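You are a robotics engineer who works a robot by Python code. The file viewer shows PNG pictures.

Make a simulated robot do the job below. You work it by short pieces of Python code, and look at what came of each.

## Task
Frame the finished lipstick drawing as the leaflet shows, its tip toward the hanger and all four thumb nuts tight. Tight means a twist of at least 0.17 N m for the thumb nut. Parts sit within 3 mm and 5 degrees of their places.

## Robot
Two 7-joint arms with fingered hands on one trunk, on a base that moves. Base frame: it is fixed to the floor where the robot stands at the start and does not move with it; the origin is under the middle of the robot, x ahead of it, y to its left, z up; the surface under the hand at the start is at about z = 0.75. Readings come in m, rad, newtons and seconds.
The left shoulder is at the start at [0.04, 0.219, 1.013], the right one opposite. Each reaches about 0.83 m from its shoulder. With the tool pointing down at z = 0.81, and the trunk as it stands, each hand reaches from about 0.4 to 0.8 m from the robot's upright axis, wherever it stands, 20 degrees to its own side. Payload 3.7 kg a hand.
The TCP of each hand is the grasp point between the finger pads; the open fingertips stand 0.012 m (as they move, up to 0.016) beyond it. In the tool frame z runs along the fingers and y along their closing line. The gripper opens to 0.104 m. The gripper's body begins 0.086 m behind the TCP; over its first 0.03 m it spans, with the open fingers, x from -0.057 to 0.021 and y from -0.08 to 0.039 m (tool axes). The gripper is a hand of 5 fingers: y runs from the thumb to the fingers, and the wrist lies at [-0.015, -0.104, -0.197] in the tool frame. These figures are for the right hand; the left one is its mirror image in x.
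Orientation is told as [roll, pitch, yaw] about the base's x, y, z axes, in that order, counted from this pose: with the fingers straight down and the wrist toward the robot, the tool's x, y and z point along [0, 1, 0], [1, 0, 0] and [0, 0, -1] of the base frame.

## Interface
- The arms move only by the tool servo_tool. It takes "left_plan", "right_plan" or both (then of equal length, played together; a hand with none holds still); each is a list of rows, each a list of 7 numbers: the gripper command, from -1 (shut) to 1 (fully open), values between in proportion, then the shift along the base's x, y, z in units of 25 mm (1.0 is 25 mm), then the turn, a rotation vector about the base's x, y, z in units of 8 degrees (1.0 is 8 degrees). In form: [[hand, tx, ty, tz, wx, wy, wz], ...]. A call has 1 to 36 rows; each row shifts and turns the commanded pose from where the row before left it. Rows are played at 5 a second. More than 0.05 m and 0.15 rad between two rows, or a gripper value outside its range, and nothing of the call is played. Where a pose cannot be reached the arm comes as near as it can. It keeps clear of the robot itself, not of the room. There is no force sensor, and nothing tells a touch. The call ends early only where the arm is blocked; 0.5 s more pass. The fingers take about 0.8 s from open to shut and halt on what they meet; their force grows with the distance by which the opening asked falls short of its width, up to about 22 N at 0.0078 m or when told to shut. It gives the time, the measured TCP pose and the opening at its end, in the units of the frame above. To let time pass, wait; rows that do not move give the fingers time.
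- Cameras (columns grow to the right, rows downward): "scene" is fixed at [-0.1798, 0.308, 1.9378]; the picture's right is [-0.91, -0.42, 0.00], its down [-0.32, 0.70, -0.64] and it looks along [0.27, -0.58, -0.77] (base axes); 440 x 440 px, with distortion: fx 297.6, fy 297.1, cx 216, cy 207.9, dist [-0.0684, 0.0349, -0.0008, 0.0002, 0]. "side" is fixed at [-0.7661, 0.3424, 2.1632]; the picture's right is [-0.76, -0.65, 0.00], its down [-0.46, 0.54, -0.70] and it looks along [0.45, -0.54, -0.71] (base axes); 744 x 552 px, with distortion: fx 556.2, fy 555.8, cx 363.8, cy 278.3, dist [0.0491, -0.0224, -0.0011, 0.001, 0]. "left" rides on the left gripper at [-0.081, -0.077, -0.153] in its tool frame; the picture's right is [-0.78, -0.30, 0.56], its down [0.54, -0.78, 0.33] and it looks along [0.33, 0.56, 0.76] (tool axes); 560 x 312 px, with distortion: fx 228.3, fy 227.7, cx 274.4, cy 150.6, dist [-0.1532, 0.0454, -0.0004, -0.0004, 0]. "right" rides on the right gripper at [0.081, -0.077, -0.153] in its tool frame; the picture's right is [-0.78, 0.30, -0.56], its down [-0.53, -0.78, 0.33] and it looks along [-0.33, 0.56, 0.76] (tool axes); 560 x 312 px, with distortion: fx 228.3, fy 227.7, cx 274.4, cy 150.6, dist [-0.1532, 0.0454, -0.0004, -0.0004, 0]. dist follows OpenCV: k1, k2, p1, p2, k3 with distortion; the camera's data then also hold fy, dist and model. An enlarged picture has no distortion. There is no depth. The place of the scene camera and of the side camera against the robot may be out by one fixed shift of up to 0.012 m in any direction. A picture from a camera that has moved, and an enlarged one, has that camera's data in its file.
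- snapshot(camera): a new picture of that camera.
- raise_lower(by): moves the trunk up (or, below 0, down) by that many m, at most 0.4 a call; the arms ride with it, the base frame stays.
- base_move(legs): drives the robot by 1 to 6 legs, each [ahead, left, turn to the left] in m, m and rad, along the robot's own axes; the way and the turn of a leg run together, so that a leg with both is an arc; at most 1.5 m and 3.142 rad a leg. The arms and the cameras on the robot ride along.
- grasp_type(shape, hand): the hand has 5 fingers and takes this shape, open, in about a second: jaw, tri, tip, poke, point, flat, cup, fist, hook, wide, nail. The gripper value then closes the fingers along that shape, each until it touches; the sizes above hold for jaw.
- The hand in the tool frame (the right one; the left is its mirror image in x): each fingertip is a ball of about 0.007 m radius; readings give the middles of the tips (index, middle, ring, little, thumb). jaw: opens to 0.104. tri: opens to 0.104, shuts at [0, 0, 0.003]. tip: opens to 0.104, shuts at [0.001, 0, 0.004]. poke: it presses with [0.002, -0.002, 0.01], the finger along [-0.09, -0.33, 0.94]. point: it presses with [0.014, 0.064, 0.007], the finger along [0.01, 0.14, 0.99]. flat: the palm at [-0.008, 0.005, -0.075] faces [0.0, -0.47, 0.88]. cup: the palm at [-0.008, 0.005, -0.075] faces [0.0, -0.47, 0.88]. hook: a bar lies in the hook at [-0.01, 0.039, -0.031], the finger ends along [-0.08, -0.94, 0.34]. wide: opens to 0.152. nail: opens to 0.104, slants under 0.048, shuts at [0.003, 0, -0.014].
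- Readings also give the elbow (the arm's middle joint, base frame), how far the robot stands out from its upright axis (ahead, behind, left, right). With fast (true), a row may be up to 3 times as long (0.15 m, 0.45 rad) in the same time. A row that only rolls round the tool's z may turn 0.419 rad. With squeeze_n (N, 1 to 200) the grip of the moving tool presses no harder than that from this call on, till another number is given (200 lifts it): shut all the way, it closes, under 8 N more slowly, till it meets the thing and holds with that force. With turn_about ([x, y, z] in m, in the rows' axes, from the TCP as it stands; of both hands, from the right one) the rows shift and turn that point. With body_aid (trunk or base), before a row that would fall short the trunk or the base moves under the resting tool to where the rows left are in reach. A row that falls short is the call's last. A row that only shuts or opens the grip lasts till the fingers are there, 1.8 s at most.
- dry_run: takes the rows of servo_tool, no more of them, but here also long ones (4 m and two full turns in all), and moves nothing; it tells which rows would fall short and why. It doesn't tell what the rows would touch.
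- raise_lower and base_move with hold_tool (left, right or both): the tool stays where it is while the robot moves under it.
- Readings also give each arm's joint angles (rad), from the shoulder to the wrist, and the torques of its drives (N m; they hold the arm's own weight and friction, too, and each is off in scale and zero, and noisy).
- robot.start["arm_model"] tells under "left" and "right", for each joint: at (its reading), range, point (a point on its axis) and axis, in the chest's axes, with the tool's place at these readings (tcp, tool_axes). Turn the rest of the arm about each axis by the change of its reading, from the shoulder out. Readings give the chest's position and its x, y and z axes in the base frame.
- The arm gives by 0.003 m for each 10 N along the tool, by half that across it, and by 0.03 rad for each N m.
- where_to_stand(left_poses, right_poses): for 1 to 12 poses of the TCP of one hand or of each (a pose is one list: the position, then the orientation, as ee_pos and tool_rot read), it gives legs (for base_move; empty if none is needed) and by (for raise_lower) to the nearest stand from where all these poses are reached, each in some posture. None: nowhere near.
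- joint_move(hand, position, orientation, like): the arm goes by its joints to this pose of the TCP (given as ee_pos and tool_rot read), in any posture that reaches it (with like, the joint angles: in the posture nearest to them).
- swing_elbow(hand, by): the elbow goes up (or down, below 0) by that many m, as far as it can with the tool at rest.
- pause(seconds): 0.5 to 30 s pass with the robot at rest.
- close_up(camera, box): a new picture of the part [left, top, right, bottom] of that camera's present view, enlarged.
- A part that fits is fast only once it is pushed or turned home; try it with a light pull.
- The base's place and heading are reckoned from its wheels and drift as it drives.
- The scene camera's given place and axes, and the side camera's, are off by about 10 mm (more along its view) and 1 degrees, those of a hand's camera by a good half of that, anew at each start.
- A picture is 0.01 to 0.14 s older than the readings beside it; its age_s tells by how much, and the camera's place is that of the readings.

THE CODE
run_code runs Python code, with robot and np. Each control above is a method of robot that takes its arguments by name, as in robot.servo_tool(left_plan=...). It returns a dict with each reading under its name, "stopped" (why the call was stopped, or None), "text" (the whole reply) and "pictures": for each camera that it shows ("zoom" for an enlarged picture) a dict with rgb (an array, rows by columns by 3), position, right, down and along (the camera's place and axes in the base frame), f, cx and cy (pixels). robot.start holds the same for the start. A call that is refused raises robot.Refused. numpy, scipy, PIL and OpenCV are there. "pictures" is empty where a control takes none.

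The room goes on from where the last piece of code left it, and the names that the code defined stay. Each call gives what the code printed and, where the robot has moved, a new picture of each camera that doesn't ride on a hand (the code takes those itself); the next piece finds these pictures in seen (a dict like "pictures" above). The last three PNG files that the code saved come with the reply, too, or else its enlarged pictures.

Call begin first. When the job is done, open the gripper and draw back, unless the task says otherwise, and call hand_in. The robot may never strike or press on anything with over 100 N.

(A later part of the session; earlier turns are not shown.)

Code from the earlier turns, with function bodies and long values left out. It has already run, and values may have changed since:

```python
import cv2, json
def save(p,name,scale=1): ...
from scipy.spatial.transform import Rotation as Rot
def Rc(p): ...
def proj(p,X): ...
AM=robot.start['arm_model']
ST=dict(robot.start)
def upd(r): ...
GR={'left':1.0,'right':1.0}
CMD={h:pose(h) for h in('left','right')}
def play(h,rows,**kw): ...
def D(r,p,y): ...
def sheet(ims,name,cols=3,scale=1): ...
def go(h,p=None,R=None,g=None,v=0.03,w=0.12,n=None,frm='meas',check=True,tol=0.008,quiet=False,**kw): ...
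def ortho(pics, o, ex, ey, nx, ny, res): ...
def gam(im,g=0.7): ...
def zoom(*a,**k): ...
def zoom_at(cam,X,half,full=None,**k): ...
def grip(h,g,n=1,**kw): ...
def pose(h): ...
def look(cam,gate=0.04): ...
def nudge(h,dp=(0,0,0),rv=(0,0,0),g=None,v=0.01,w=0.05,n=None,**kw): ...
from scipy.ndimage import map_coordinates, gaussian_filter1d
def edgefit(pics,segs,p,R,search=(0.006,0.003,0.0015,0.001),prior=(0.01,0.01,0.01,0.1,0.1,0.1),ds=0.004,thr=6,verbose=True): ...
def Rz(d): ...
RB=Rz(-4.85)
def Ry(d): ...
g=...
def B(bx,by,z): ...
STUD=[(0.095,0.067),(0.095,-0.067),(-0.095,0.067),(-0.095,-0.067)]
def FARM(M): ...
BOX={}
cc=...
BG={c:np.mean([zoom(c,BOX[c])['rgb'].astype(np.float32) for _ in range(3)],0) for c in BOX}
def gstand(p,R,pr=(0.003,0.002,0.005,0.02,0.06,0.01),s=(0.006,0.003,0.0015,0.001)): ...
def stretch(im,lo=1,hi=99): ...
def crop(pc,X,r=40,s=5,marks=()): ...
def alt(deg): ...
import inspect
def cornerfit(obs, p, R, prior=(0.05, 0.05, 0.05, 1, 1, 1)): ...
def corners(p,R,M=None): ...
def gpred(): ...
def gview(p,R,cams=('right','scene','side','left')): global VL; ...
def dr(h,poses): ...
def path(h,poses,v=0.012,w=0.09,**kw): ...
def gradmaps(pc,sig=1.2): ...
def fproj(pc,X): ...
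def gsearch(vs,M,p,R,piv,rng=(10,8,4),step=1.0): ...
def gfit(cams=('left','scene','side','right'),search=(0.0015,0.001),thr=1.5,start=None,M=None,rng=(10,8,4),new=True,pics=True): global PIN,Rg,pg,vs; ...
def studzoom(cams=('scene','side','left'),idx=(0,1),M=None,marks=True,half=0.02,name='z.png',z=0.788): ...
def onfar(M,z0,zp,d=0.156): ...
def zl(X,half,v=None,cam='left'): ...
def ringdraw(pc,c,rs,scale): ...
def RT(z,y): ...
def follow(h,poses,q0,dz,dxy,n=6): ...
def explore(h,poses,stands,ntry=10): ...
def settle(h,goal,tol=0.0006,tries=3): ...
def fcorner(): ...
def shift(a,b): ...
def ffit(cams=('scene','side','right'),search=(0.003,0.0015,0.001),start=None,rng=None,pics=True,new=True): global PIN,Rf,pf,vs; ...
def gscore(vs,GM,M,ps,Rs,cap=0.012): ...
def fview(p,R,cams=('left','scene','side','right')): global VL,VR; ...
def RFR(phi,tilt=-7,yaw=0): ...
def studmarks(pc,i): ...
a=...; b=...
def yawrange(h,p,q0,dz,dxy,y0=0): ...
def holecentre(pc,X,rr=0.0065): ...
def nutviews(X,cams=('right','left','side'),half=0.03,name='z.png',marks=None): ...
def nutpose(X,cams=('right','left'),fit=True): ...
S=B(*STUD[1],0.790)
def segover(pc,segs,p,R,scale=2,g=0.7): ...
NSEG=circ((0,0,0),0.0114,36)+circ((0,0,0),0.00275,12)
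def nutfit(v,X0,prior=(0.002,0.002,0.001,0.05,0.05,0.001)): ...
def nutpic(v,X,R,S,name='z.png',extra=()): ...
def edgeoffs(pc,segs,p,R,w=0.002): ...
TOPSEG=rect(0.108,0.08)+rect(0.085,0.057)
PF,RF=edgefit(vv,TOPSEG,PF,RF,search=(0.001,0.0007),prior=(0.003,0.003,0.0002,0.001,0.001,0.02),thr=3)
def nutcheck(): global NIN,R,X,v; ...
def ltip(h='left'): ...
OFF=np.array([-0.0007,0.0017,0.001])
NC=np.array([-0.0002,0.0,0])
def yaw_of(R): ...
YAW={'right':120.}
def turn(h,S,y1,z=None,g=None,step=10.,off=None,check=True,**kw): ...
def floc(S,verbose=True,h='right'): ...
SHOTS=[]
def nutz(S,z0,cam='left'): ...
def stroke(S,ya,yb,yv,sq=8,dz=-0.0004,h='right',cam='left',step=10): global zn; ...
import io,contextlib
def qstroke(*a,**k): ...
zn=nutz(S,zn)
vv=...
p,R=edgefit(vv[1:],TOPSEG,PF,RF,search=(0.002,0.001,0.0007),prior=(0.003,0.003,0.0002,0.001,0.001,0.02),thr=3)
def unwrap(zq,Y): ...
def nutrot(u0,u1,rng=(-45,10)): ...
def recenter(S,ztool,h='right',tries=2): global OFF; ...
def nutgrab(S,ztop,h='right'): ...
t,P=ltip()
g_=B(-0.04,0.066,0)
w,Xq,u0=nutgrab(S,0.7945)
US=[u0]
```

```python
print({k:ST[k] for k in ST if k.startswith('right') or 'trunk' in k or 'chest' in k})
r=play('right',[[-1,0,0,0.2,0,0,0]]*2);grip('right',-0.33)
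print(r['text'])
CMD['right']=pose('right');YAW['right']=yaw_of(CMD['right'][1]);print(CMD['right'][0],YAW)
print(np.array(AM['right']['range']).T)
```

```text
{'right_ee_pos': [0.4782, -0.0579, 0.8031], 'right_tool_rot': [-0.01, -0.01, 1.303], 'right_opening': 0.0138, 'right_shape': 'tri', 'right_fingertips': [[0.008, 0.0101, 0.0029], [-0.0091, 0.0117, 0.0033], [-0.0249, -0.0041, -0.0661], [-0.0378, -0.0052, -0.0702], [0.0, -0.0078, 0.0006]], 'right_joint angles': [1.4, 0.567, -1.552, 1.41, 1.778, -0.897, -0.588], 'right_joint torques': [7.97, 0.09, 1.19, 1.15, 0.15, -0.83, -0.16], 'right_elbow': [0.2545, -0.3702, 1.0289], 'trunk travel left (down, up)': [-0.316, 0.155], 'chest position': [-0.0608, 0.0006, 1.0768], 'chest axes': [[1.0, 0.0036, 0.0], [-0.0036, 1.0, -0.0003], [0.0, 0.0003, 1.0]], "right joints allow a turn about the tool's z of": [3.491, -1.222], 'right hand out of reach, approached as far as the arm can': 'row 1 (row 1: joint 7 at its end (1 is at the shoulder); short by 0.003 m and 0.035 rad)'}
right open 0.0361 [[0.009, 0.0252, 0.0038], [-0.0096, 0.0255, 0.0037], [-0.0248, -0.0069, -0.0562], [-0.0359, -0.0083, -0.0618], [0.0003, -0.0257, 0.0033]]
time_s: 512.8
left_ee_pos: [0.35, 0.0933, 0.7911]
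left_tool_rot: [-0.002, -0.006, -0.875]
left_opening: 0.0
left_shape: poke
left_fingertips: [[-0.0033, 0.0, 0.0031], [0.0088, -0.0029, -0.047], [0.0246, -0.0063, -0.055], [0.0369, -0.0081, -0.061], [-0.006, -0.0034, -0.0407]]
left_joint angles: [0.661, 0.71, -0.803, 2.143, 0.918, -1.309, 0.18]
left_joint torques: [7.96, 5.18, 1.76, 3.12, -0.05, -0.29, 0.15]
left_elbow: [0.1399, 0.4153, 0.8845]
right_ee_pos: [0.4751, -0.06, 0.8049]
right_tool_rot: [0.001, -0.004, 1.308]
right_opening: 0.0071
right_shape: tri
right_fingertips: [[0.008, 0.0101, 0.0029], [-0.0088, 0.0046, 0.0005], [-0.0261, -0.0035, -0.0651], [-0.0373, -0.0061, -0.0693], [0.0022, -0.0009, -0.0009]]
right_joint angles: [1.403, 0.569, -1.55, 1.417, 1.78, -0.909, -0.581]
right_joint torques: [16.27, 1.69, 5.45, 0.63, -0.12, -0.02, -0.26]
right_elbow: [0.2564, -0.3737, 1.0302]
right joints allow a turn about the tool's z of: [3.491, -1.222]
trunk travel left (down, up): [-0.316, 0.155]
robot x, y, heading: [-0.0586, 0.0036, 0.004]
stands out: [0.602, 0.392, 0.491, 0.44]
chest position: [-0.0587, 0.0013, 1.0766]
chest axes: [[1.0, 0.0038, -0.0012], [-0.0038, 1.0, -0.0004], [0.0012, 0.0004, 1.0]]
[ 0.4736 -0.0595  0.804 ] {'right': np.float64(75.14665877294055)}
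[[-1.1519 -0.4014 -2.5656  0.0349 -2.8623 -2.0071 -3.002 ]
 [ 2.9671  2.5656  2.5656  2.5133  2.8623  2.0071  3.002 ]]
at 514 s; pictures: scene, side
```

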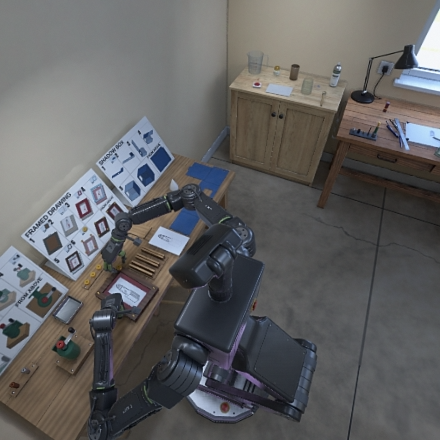

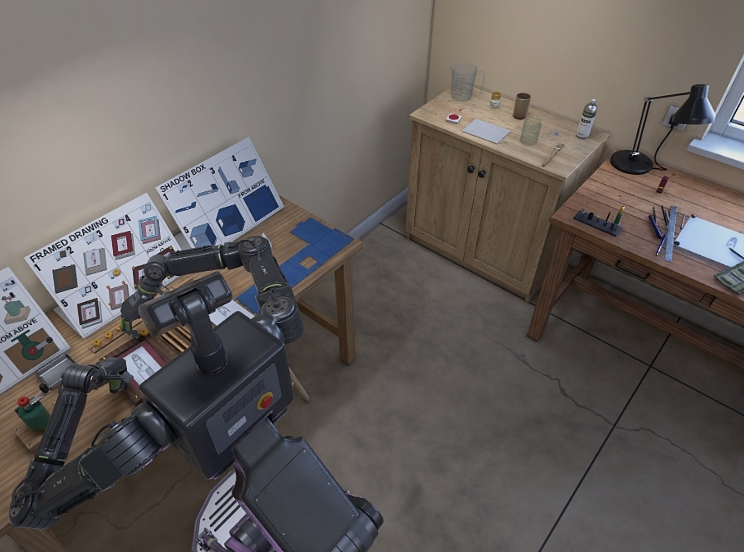

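```python
def qturn(h,S,y,**k):
    buf=io.StringIO();t0=ST['time_s']
    with contextlib.redirect_stdout(buf): r=turn(h,S,y,**k)
    pm,Rm=pose(h);print('yaw',round(y),'dt',round(ST['time_s']-t0,1),'err',((pm-CMD[h][0])*1000).round(1),'elbow',ST[h+'_elbow'],'q',np.round(ST[h+'_joint angles'],2),'chest',ST['chest position'][2]);return r
CMD['right']=pose('right');OFF=np.r_[S[:2]-CMD['right'][0][:2],0]
for y in (90,105,120,105,90,75,60,45,30,15,0,-15,-30): qturn('right',S,y,step=7.5)
```

```text
yaw 90 dt 0.8 err [-0.6 -0.1 -0.7] elbow [0.2647, -0.3548, 1.0208] q [ 1.37  0.5  -1.48  1.26  1.91 -1.09 -0.95] chest 1.0766
yaw 105 dt 0.9 err [-0.3  1.2 -0.9] elbow [0.2783, -0.3238, 1.0209] q [ 1.37  0.4  -1.45  1.08  2.   -1.28 -1.26] chest 1.0785
yaw 120 dt 1.1 err [ 0.6  1.1 -1. ] elbow [0.2834, -0.2869, 1.0232] q [ 1.38  0.29 -1.43  0.87  2.02 -1.49 -1.55] chest 1.0784
yaw 105 dt 0.8 err [ 0.3  1.3 -0.8] elbow [0.2758, -0.3231, 1.0238] q [ 1.37  0.4  -1.45  1.08  2.   -1.28 -1.26] chest 1.0791
yaw 90 dt 0.9 err [0.4 1.1 0. ] elbow [0.2636, -0.3498, 1.0219] q [ 1.36  0.5  -1.47  1.25  1.91 -1.09 -0.95] chest 1.0791
yaw 75 dt 0.9 err [0.6 1.6 0.7] elbow [0.255, -0.3722, 1.0305] q [ 1.39  0.57 -1.54  1.41  1.77 -0.9  -0.58] chest 1.0811
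yaw 60 dt 0.9 err [0.1 1.1 0.4] elbow [0.2493, -0.3818, 1.0477] q [ 1.46  0.61 -1.65  1.55  1.55 -0.78 -0.12] chest 1.0774
yaw 45 dt 0.9 err [0.3 1.3 0.4] elbow [0.2522, -0.3845, 1.0541] q [ 1.49  0.61 -1.7   1.65  1.26 -0.79  0.38] chest 1.0784
yaw 30 dt 0.8 err [-0.5  1.7  0.4] elbow [0.2566, -0.3776, 1.0535] q [ 1.49  0.59 -1.71  1.72  1.01 -0.91  0.82] chest 1.0806
yaw 15 dt 0.9 err [-0.2  1.3  0. ] elbow [0.2612, -0.3654, 1.0484] q [ 1.46  0.55 -1.68  1.75  0.86 -1.1   1.15] chest 1.0806
yaw 0 dt 0.8 err [ 0.4  0.  -0.3] elbow [0.2691, -0.348, 1.0428] q [ 1.45  0.48 -1.67  1.74  0.8  -1.29  1.43] chest 1.0811
yaw -15 dt 0.9 err [-0.3 -0.1  0. ] elbow [0.2792, -0.3228, 1.0456] q [ 1.45  0.4  -1.67  1.7   0.79 -1.48  1.66] chest 1.0797
yaw -30 dt 0.9 err [ 0.7 -0.1 -0.6] elbow [0.2849, -0.2969, 1.0338] q [ 1.43  0.31 -1.64  1.61  0.81 -1.65  1.85] chest 1.0797
at 526 s; pictures: scene, side
```

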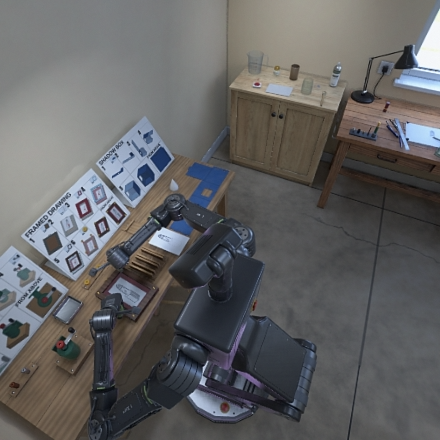

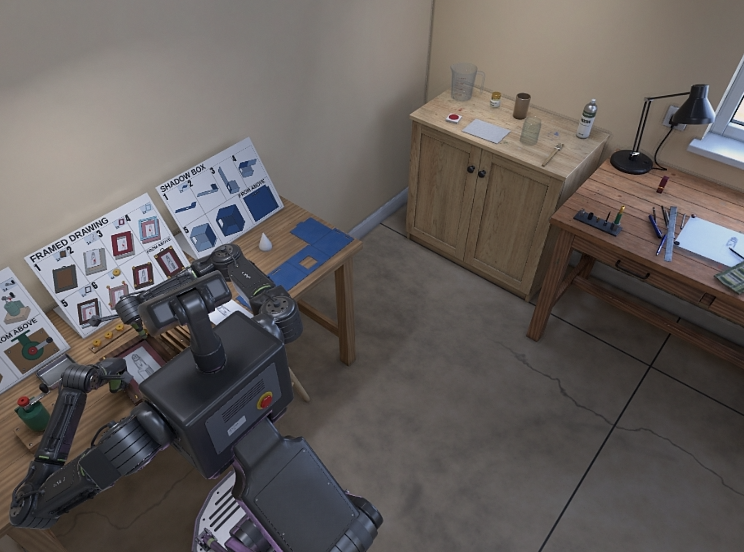

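```python
def probe(S,n,dy=-6,step=3,h='right',ztop=0.795,guard=0.0025):
    global LOG
    w,Xq,u0=nutgrab(S,ztop,h);z0=w['tool'][0][2];tot=0
    def rep(w,Xq,d):
        P,T=w['tool'];print('yaw %.0f'%YAW[h],'nut',d,'sum %.1f'%tot,'in tool',(T.T@(Xq-P)*1000).round(1),'z %.4f'%P[2],'tips',(np.array(ST[h+'_fingertips'])[[0,1,4]]*1000).round(1).tolist(),'tq',ST[h+'_joint torques'][0],ST[h+'_joint torques'][4:],'dyaw %.2f'%(yaw_of(pose(h)[1])-YAW[h]))
    rep(w,Xq,None)
    for i in range(n):
        with contextlib.redirect_stdout(io.StringIO()): turn(h,S,YAW[h]+dy,step=step)
        w,Xq,u1=nutgrab(S,Xq[2],h);d=nutrot(u0,u1,(dy-9,8));tot+=d[0];u0=u1;rep(w,Xq,(float(d[0]),round(float(d[1]),2)))
        if w['tool'][0][2]-z0>guard: print('rising');break
    return w
turn('right',S,40,step=15);recenter(S,0.7937,tries=3)
grip('right',-1,squeeze_n=12)
w=probe(S,5)
save({'rgb':gam(w['zz'][3]['rgb'],0.7)},'b.png',2)
```

```text
right yaw 40 err [-1.   0.3  0.4] [-0.32  0.03 -0.03] open 0.0359 tips [[9.0, 25.2, 3.8], [-8.3, 24.9, 4.1], [0.3, -25.7, 3.3]] tq [-0.26, 0.46, -0.13]
  recenter last err [-0.  -0.1  0.1] off [0.3 3.3 0.6]
right open 0.0173 [[0.0094, 0.0152, 0.0043], [-0.0097, 0.0153, 0.0044], [-0.0248, -0.0068, -0.0575], [-0.0363, -0.0081, -0.0637], [0.0003, -0.0166, 0.0023]]
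yaw 40 nut None sum 0.0 in tool [ 0.9  0.3 -1.5] z 0.7938 tips [[9.4, 15.2, 4.3], [-9.7, 15.3, 4.4], [0.3, -16.6, 2.3]] tq 14.96 [-0.19, 0.47, -0.19] dyaw -0.15
yaw 34 nut (-3.0, 0.57) sum -3.0 in tool [ 0.6 -0.  -2. ] z 0.7935 tips [[8.8, 14.1, 4.1], [-9.3, 14.0, 3.9], [-1.0, -15.9, 3.7]] tq 15.59 [-0.25, 0.43, -0.23] dyaw -0.16
yaw 28 nut (-6.25, 0.94) sum -9.2 in tool [ 0.7 -0.2 -2. ] z 0.7936 tips [[8.8, 14.1, 4.1], [-9.3, 14.0, 3.9], [-1.0, -15.9, 3.7]] tq 16.88 [-0.56, 0.52, -0.16] dyaw 0.11
yaw 22 nut (-5.0, 0.78) sum -14.2 in tool [-0.2  1.  -0.2] z 0.7956 tips [[9.0, 14.9, 3.9], [-9.3, 14.0, 3.9], [-1.0, -15.9, 3.7]] tq 15.94 [-0.48, -0.04, -0.26] dyaw -0.14
Traceback (most recent call last):
  File "code153", line 14, in <module>
    w=probe(S,5)
  File "code153", line 8, in probe
    with contextlib.redirect_stdout(io.StringIO()): turn(h,S,YAW[h]+dy,step=step)
                                                    ~~~~^^^^^^^^^^^^^^^^^^^^^^^^^
  File "code145", line 15, in turn
    if r.get('stopped') or np.linalg.norm(pm-p)>0.008: CMD[h]=pose(h);YAW[h]=yaw_of(CMD[h][1]);raise Halt(r['text'][:400])
                                                                                               ^^^^^^^^^^^^^^^^^^^^^^^^^^^
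Halt: time_s: 533.4
left_ee_pos: [0.3482, 0.093, 0.7913]
left_tool_rot: [0.002, -0.008, -0.874]
left_opening: 0.0
left_shape: poke
left_fingertips: [[-0.0022, 0.0018, 0.0028], [0.0088, -0.0029, -0.047], [0.0246, -0.0063, -0.055], [0.0369, -0.0081, -0.061], [-0.0054, -0.0029, -0.0413]]
left_joint angles: [0.646, 0.705, -0.801, 2.136, 0.908, -1.3, 0.171]
left_joint torques: [7.86, 4.83, 1.2, 2.93, 0.18, -
at 533 s; pictures: scene, side, 2289_zoom.png, 2290_zoom.png, 2291_zoom.png
```

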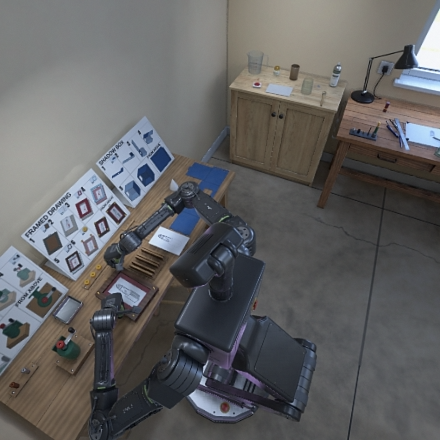

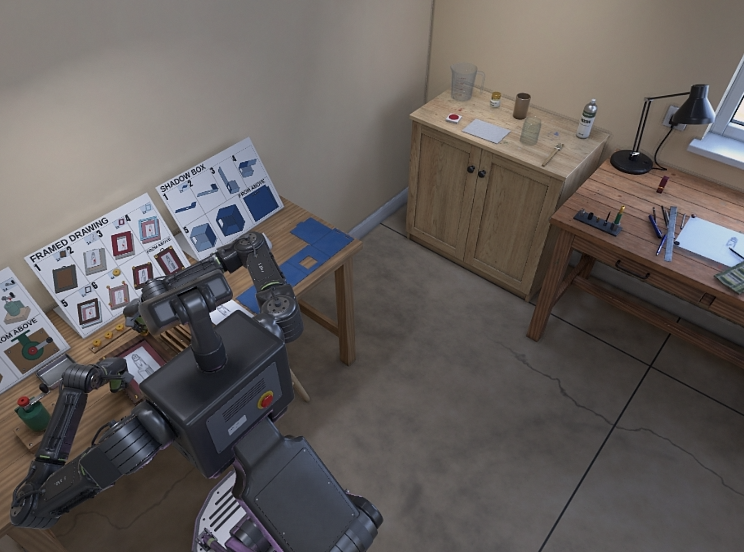

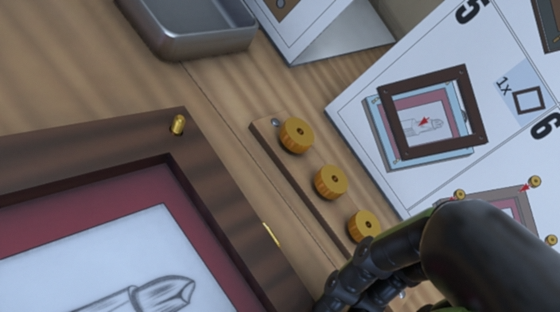

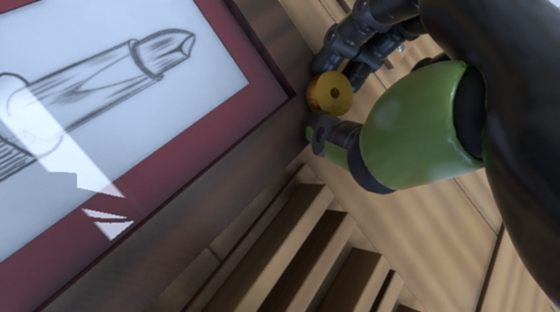

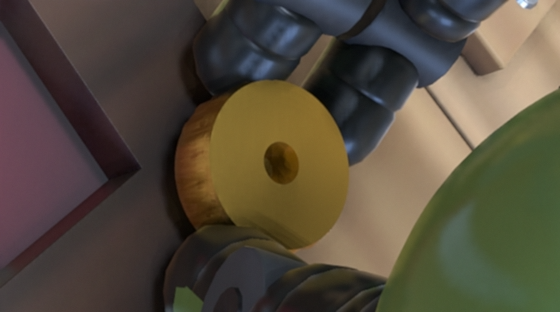

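```python
print(ST['right_fingertips'],ST['right_joint torques'],pose('right')[0])
wl=floc(S+[0,0,0.01],False,'left');ims=[gam(wl['zz'][3]['rgb'],0.6)]
grip('right',-0.33)
CMD['right']=pose('right');YAW['right']=yaw_of(CMD['right'][1]);print(CMD['right'][0],YAW)
recenter(S,0.7937,tries=3)
ims.append(gam(floc(S+[0,0,0.01],False,'left')['zz'][3]['rgb'],0.6))
grip('right',-1,squeeze_n=12)
for i in range(6):
    ims.append(gam(zoom_at('left',(S+[0,0,0.01])[None],47)['rgb'],0.6))
    r=upd(robot.pause(seconds=0.7));z=pose('right')[0][2];print(ST['time_s'],round(z,4),(np.array(ST['right_fingertips'])[[0,1,4]]*1000).round(1).tolist(),ST['right_joint torques'][0])
    if z>0.797: break
ims.append(gam(zoom_at('left',(S+[0,0,0.01])[None],47)['rgb'],0.6))
grip('right',-0.33)
sheet(ims,'z.png',3)
```

```text
[[0.0084, 0.0088, 0.0032], [-0.0098, 0.0034, 0.0013], [-0.0249, -0.0047, -0.0651], [-0.0382, -0.0053, -0.0697], [0.0022, 0.0011, -0.0022]] [6.99, -2.34, 1.71, 1.57, 1.02, 0.53, -0.15] [ 0.4761 -0.0592  0.8024]
right open 0.0444 [[0.0098, 0.0239, 0.0042], [-0.0093, 0.0249, 0.0043], [-0.0254, -0.0073, -0.0554], [-0.0355, -0.0078, -0.0613], [-0.0007, -0.0279, 0.002]]
[ 0.4798 -0.0566  0.8058] {'right': np.float64(15.845526976900345)}
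Traceback (most recent call last):
  File "code154", line 5, in <module>
    recenter(S,0.7937,tries=3)
    ~~~~~~~~^^^^^^^^^^^^^^^^^^
  File "code150", line 21, in recenter
    nudge(h,e,quiet=True,v=0.004)
    ~~~~~^^^^^^^^^^^^^^^^^^^^^^^^
  File "code29", line 3, in nudge
    p0,R0_=CMD[h];return go(h,p0+np.array(dp,float),Rot.from_rotvec(np.radians(rv)).as_matrix()@R0_,g=g,v=v,w=w,n=n,frm='cmd',**kw)
                         ~~^^^^^^^^^^^^^^^^^^^^^^^^^^^^^^^^^^^^^^^^^^^^^^^^^^^^^^^^^^^^^^^^^^^^^^^^^^^^^^^^^^^^^^^^^^^^^^^^^^^^^^^^
  File "code17", line 16, in go
    if np.linalg.norm(e)>tol or np.linalg.norm(er)>3: raise Halt('short: '+r['text'][:300])
                                                      ^^^^^^^^^^^^^^^^^^^^^^^^^^^^^^^^^^^^^
Halt: short: time_s: 536.5
left_ee_pos: [0.348, 0.094, 0.7919]
left_tool_rot: [0.002, -0.005, -0.874]
left_opening: 0.0
left_shape: poke
left_fingertips: [[-0.0019, -0.001, 0.0029], [0.0088, -0.0029, -0.047], [0.0246, -0.0063, -0.055], [0.0369, -0.0081, -0.061], [-0.0054, -0.0029, -0.0413]]
left_joint angles: [0
at 537 s; pictures: scene, side, 2300_zoom.png, 2301_zoom.png, 2302_zoom.png
```

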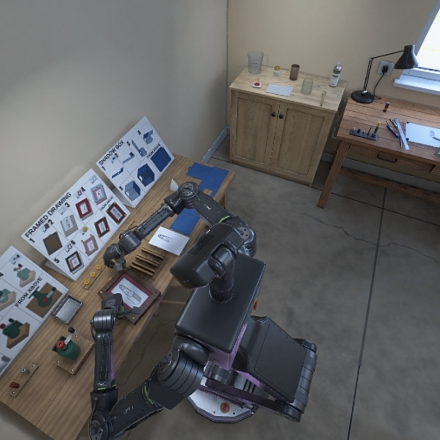

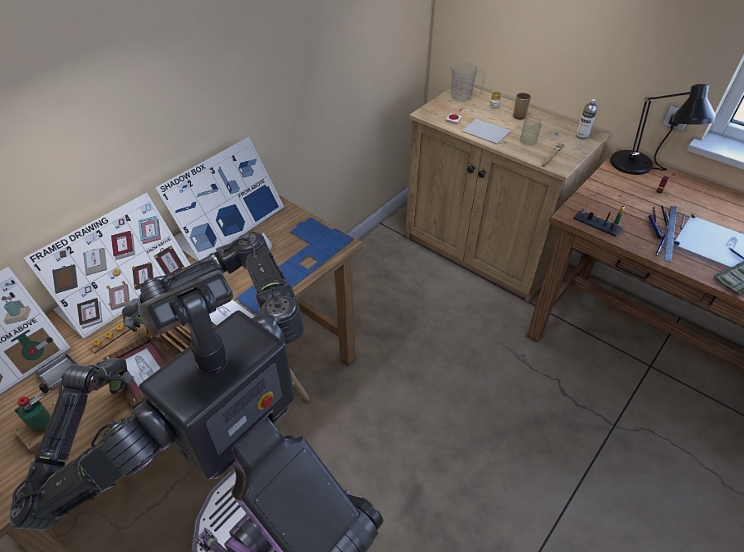

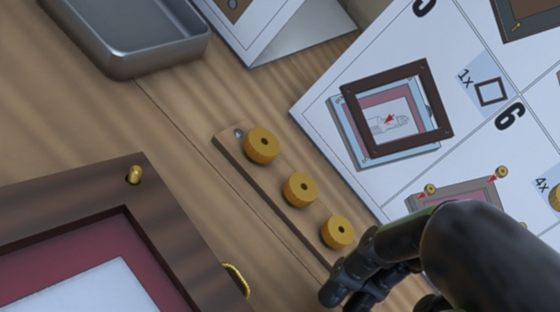

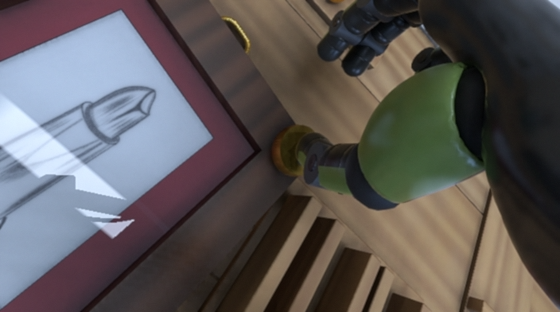

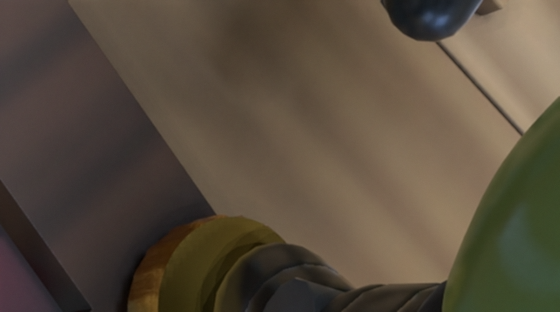

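```python
print(pose('right')[0],CMD['right'][0],ST['right_joint torques'],ST['right_fingertips'])
r=play('right',[[-0.33,0,0,0.3,0,0,0]]*8);CMD['right']=pose('right');YAW['right']=yaw_of(CMD['right'][1]);print(CMD['right'][0])
r=play('left',[[GR['left'],0,0,0.3,0,0,0]]*4);CMD['left']=pose('left')
go('left',(0.42,0.15,0.90),D(0,0,-40))
VL=look('left');VR=look('right')
vv=[zl(corners(B(0,0,0.78),RB),60),zoom_at('scene',corners(B(0,0,0.78),RB),30)]
save({'rgb':segover(vv[0],TOPSEG,PF,RF)},'a.png');save({'rgb':segover(vv[1],TOPSEG,PF,RF)},'b.png');save({'rgb':segover(VR['full'],TOPSEG,PF,RF)},'c.png')
```

```text
[ 0.4752 -0.0565  0.805 ] [ 0.4747 -0.0567  0.7907] [-8.21, -1.78, -8.77, 3.21, 4.15, -1.33, -0.38] [[0.0098, 0.0239, 0.0042], [-0.0093, 0.0249, 0.0043], [-0.0254, -0.0073, -0.0554], [-0.0355, -0.0078, -0.0613], [-0.0012, -0.0229, 0.0028]]
[ 0.4694 -0.0576  0.8375]
left at [0.4195 0.1487 0.8981] err mm [-0.5 -1.3 -1.9] deg [-0.15 -0.09 -0.42] open 0.0 elbow [0.1907, 0.4149, 0.9466]
pnp inl 199 / 242 corr [-1.5  0.8 -0.3  1.  -1.9 -1. ] sd [0.19 0.34 0.39 0.44 0.81 0.7 ]
 tool by vision [0.4189 0.149  0.8995] [  0.06  -0.14 -40.5 ]  read [0.4195 0.1487 0.8981]
pnp inl 170 / 219 corr [-0.1 -0.4  0.3  0.4  0.9  0.6] sd [0.13 0.34 0.3  0.51 0.92 0.87]
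 tool by vision [ 0.4687 -0.0562  0.8379] [-0.17  0.24 15.94]  read [ 0.4696 -0.0562  0.838 ]
at 542 s; pictures: scene, side, a.png, b.png, c.png
```

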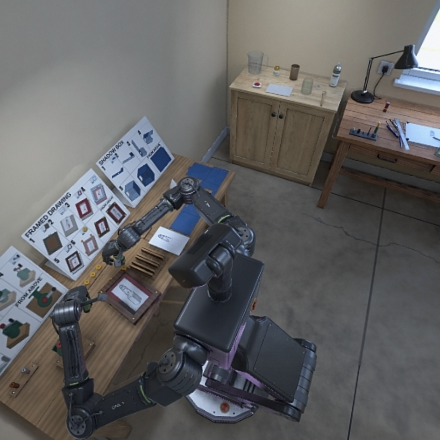

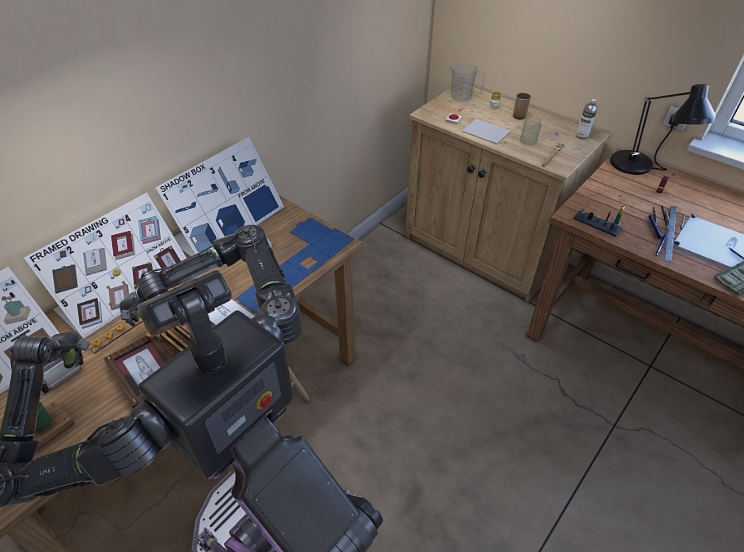

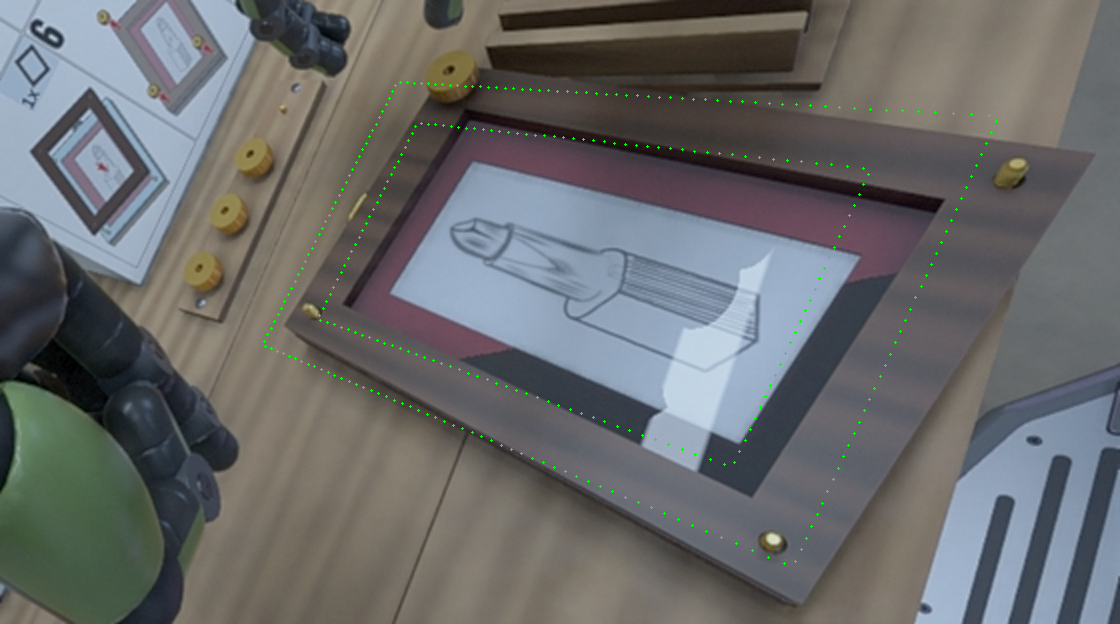

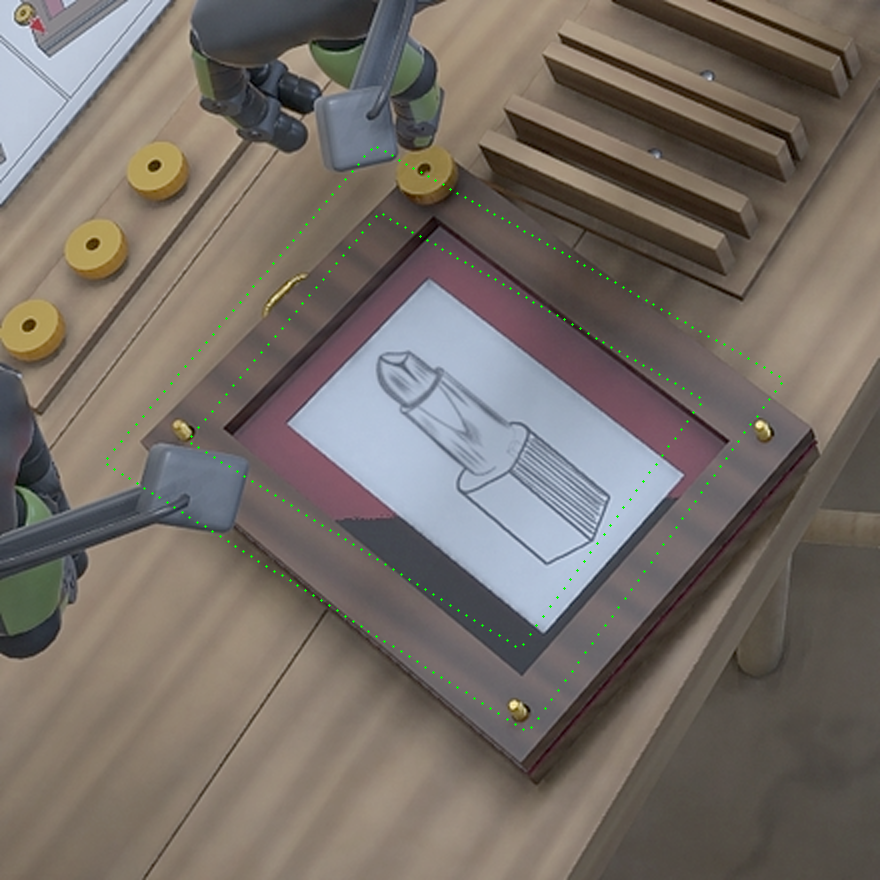

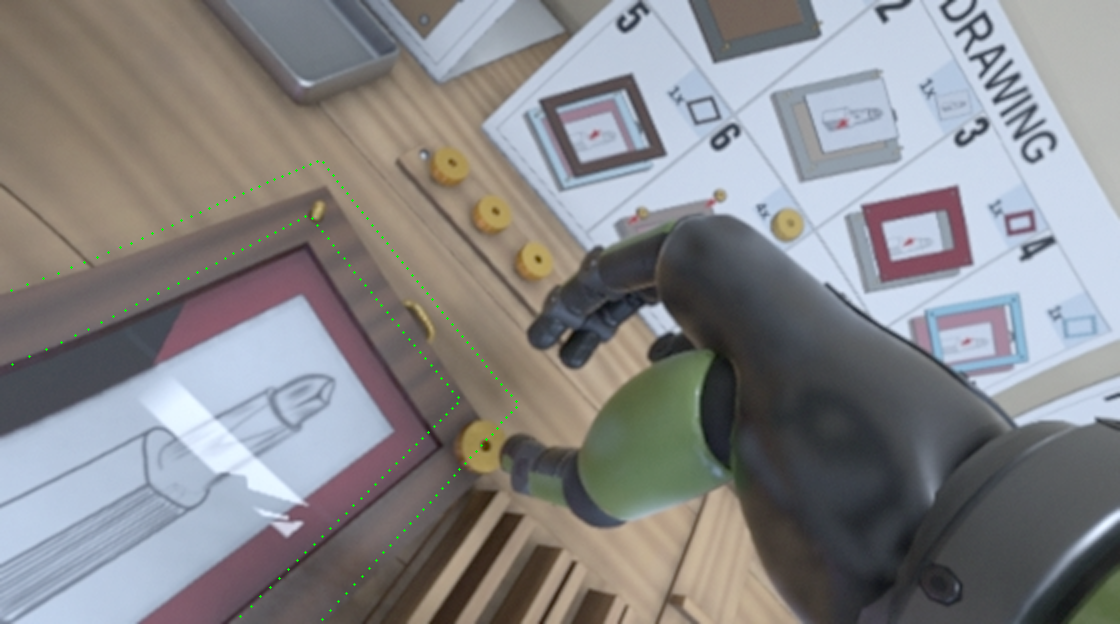

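```python
upd(robot.pause(seconds=4))
zc=vv[1]
obs=[(zc,(0.108,0.08,0),(141,442),2),(zc,(-0.108,0.08,0),(525,762),2),(zc,(-0.108,-0.08,0),(811,430),2),(vv[0],(0.108,0.08,0),(286,325),2),(vv[0],(-0.108,0.08,0),(800,601),2),(vv[0],(-0.108,-0.08,0),(1093,154),2)]
p,R=cornerfit(obs,PF,RF)
VL=look('left');vv=[zl(corners(p,R),60),zoom_at('scene',corners(p,R),20),VR['full']]
p,R=edgefit(vv,TOPSEG,p,R,search=(0.002,0.001,0.0007),prior=(0.003,0.003,0.003,0.03,0.03,0.02),thr=3)
print(corners(p,R));PF,RF=p,R
ims=[]
for c in corners(p,R)[[0,2,3]]:
    z=zoom_at('scene',(c-[0,0,0.012])[None],37);ims.append(cv2.resize(crop({**z,'rgb':gam(z['rgb'],0.6)},c-[0,0,0.012],60,4),(480,480)))
sheet(ims,'z.png',3);save({'rgb':gam(vv[0]['rgb'],0.7)},'a.png',2);save(zoom_at('side',corners(p,R),20),'b.png',1.5)
```

```text
res mm [[0.4, -0.2], [-0.4, 0.2], [1.2, -1.4], [-0.4, 0.3], [-0.1, 0.6], [-0.1, 0.3]]
pnp inl 216 / 258 corr [-1.5  0.2 -0.3  1.4 -1.5  0.1] sd [0.19 0.34 0.41 0.46 0.84 0.71]
 tool by vision [0.4187 0.1484 0.8995] [  0.06  -0.12 -40.44]  read [0.4194 0.1485 0.8981]
fit [0.3699 0.0204 0.7806] rpy [ -0.13   0.16 -10.96] inl 628 / 780 sd [0.03 0.03 0.06 0.89 0.53 0.39]
[[ 0.4911  0.0784  0.7802]
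 [ 0.4607 -0.0786  0.7805]
 [ 0.2791  0.1195  0.7808]
 [ 0.2487 -0.0376  0.7811]]
at 546 s; pictures: scene, side, z.png, a.png, b.png
```

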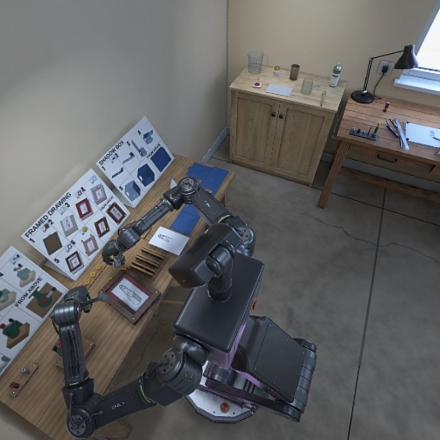

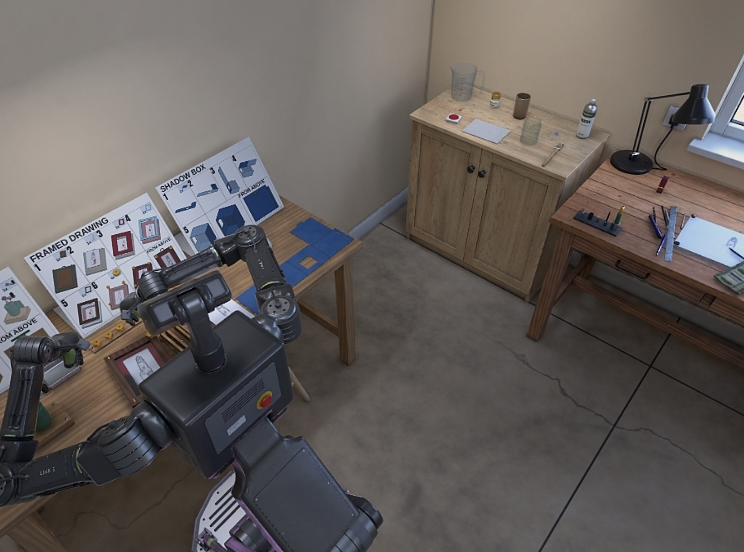

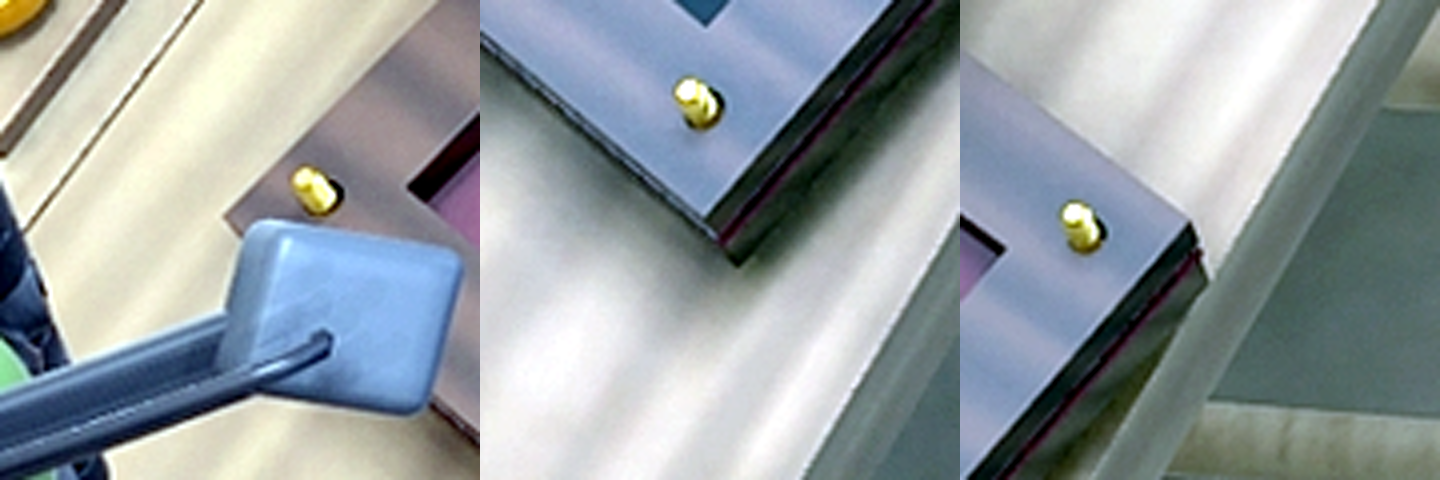

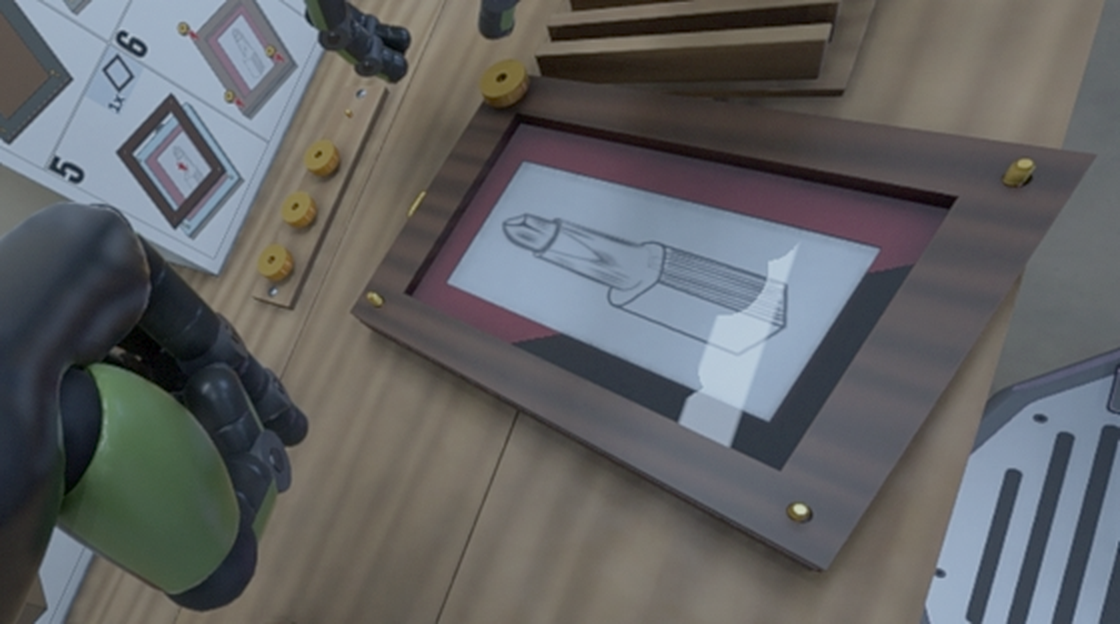

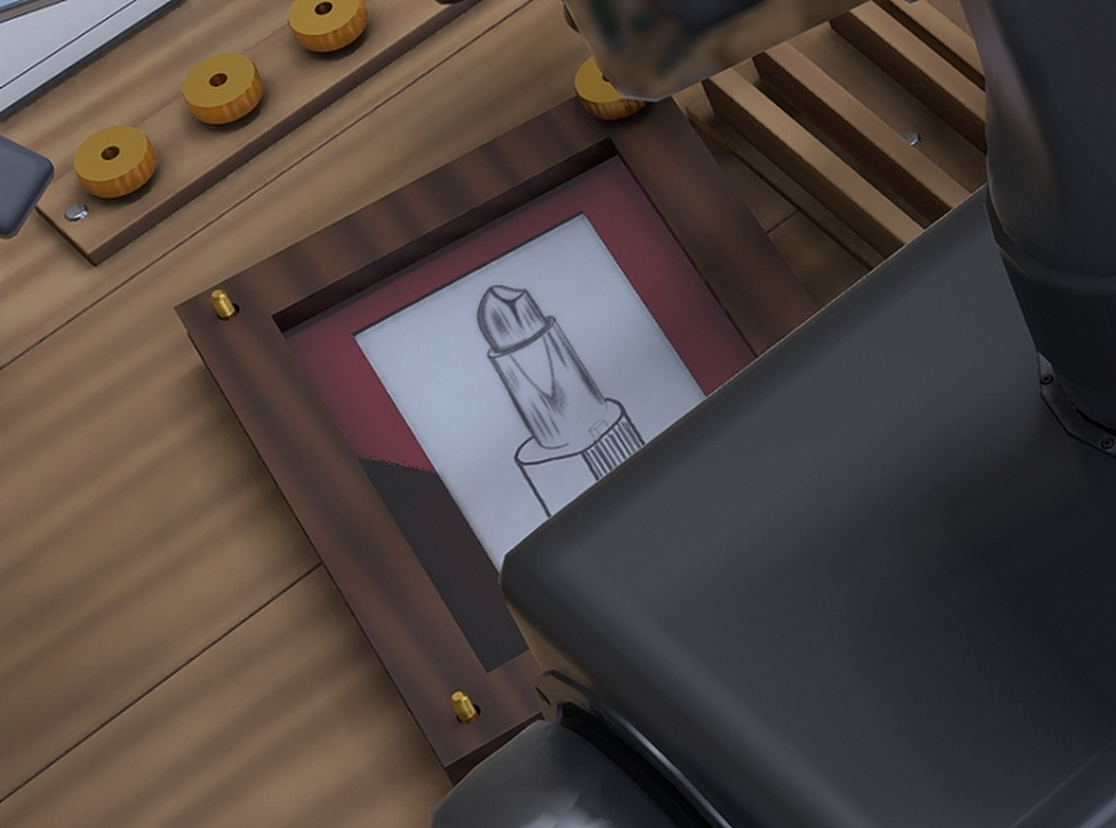

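```python
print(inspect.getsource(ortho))
PB0,RB0=np.array([0.3862,0.0198,0.7652]),Rz(-4.85)
def studtip(pc,X):
    return proj(pc,X)[0]
def bortho(pc,P,R,z,res=0.0003):
    o=P+R@np.array([0.115,0.087,0]);o[2]=z
    return gam(ortho([pc],o,-R[:,1],-R[:,0],int(0.174/res),int(0.23/res),res),0.7)
zc=zoom_at('scene',corners(PF,RF),5)
a=bortho(BG['scene'],PB0,RB0,0.7652);b=bortho(zc,PF,RF,0.7652);c=bortho(vv[0],PF,RF,0.7652)
sheet([a,b,c],'z.png',3)
g=lambda im:cv2.GaussianBlur(cv2.cvtColor(np.asarray(im).astype(np.uint8),cv2.COLOR_RGB2GRAY).astype(np.float32),(0,0),1.5)[200:580,200:380]
Wm=np.eye(2,3,dtype=np.float32);cc,Wm=cv2.findTransformECC(g(a),g(b),Wm,cv2.MOTION_EUCLIDEAN,(3,100,1e-6),None,5);print(cc,Wm,(Wm@[90,190,1]-[90,190])*0.3)
```

```text
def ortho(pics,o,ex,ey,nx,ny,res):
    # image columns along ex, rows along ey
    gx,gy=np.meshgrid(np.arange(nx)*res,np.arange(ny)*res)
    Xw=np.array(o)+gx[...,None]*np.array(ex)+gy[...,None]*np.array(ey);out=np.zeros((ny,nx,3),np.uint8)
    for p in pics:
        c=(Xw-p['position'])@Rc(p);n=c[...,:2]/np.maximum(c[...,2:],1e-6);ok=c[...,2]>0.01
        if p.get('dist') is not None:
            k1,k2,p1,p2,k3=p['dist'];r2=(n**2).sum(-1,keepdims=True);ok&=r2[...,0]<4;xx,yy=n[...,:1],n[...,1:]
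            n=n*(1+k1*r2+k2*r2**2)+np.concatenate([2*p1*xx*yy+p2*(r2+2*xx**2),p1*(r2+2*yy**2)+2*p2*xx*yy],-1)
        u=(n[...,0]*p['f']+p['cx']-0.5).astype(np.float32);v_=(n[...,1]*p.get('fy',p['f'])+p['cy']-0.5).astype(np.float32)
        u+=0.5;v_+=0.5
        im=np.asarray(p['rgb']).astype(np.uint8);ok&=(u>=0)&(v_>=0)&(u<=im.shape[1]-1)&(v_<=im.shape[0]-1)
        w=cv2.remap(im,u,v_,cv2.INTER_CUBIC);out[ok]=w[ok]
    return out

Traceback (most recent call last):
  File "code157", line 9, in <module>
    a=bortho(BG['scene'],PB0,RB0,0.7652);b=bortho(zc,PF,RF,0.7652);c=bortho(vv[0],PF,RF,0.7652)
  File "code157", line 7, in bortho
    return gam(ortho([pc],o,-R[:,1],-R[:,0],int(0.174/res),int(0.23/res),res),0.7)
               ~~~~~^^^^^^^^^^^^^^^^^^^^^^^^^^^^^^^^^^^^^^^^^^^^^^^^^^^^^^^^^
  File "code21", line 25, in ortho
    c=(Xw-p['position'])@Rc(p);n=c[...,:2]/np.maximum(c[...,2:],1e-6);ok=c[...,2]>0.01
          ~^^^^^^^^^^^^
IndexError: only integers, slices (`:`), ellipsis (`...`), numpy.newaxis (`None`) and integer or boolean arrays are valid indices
at 546 s; pictures: 2349_zoom.png
```

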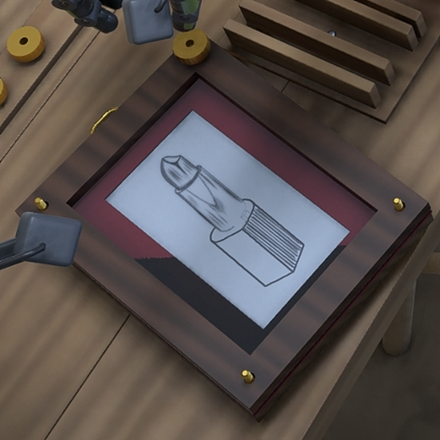

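```python
old=zoom('scene',BOX['scene']);old={**old,'rgb':np.clip(BG['scene'],0,255).astype(np.uint8)}
def studfit(pics,P0,R0,idx=(0,2,3)):
    # silhouette of the brass tips: centroid of yellow pixels against that of a model
    obs=[]
    th=np.arange(16)*np.pi/8;ring=lambda r,z:np.c_[r*np.cos(th),r*np.sin(th),0*th+z]
    body=np.vstack([ring(0.00165,0.790),ring(0.0025,0.7885),ring(0.0025,0.7805)])
    out=[]
    for i in idx:
        X=P0+R0@np.array([*STUD[i],0]);X[2]=0;D_=[]
        for mk in pics:
            z=mk(X+[0,0,0.786]);im=np.asarray(z['rgb']).astype(np.float32)
            if (X+[0,0,0.786]-z['position'])@Rc(z)[:,2]<0.03: continue
            yel=cv2.GaussianBlur(im[...,1]*1.0-0.0*im[...,2],(0,0),0.8);uv=proj(z,body+X)
            if uv.min()<8 or (uv>np.array(im.shape[1::-1])-8).any(): continue
            best=None
            for dx in np.arange(-0.002,0.00201,0.0002):
                for dy in np.arange(-0.002,0.00201,0.0002):
                    h=cv2.convexHull(fproj(z,body+X+[dx,dy,0]).astype(np.float32))[:,0];c=h.mean(0);e=np.roll(h,-1,0)-h;L=np.linalg.norm(e,axis=1);n=np.c_[e[:,1],-e[:,0]]/(L[:,None]+1e-9);n*=np.sign(((h-c)*n).sum(1,keepdims=True))
                    s=0;w=z['f']*0.0004/((X+[0,0,0.786]-z['position'])@Rc(z)[:,2])+0.7
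                    for fr in(0.25,0.75):
                        m=h+fr*e;a_=m-w*n;b_=m+w*n;s+=(L*np.clip(map_coordinates(yel,[a_[:,1],a_[:,0]],order=1)-map_coordinates(yel,[b_[:,1],b_[:,0]],order=1),-25,25)).sum()/L.sum()
                    if best is None or s>best[0]: best=(s,dx,dy)
            D_.append(best)
        print(i,np.round(np.array(D_)*[1,1000,1000],1).tolist());D_=np.array([d for d in D_ if d[0]>15]);out.append(X[:2]+D_[:,1:].mean(0))
    A=np.array([STUD[i] for i in idx]);Bq=np.array(out);a,b=A-A.mean(0),Bq-Bq.mean(0);yaw=np.arctan2((a[:,0]*b[:,1]-a[:,1]*b[:,0]).sum(),(a*b).sum());R=Rz(np.degrees(yaw));P=Bq.mean(0)-R[:2,:2]@A.mean(0)
    print('board',P,np.degrees(yaw).round(2),'res',((Bq-(A@R[:2,:2].T+P))*1000).round(2).tolist());return np.r_[P,0.7652],R
RFy=Rz(Rot.from_matrix(RF).as_euler('xyz',degrees=True)[2])
PB,RB=studfit([lambda X:zl(X,47),lambda X:zoom_at('scene',X[None],37)],PF,RFy)
a=bortho(old,PB0,RB0,0.7652);b=bortho(zc,PB,RB,0.7652);c=bortho(vv[0],PB,RB,0.7652)
sheet([a,b,c],'z.png',3)
Wm=np.eye(2,3,dtype=np.float32);g=lambda im:cv2.GaussianBlur(cv2.cvtColor(np.asarray(im).astype(np.uint8),cv2.COLOR_RGB2GRAY).astype(np.float32),(0,0),1.5)[200:580,210:370]
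cc,Wm=cv2.findTransformECC(g(a),g(b),Wm,cv2.MOTION_EUCLIDEAN,(3,100,1e-6),None,5);print(cc,Wm,(Wm@[80,190,1]-[80,190])*0.3)
```

```text
0 [[47.5, 0.0, -0.2], [50.0, 1.0, -0.2]]
2 [[32.6, 0.0, -0.4], [45.5, 0.8, -0.2]]
3 [[41.4, 0.4, -0.2], [44.1, 0.2, -0.2]]
board [0.3703 0.0202] -10.96 res [[0.1, 0.05], [-0.01, -0.07], [-0.09, 0.02]]
0.9023223200559007 [[ 1.     -0.0002 -1.1915]
 [ 0.0002  1.     -3.4967]] [-0.3706 -1.0435]
at 546 s; pictures: z.png
```

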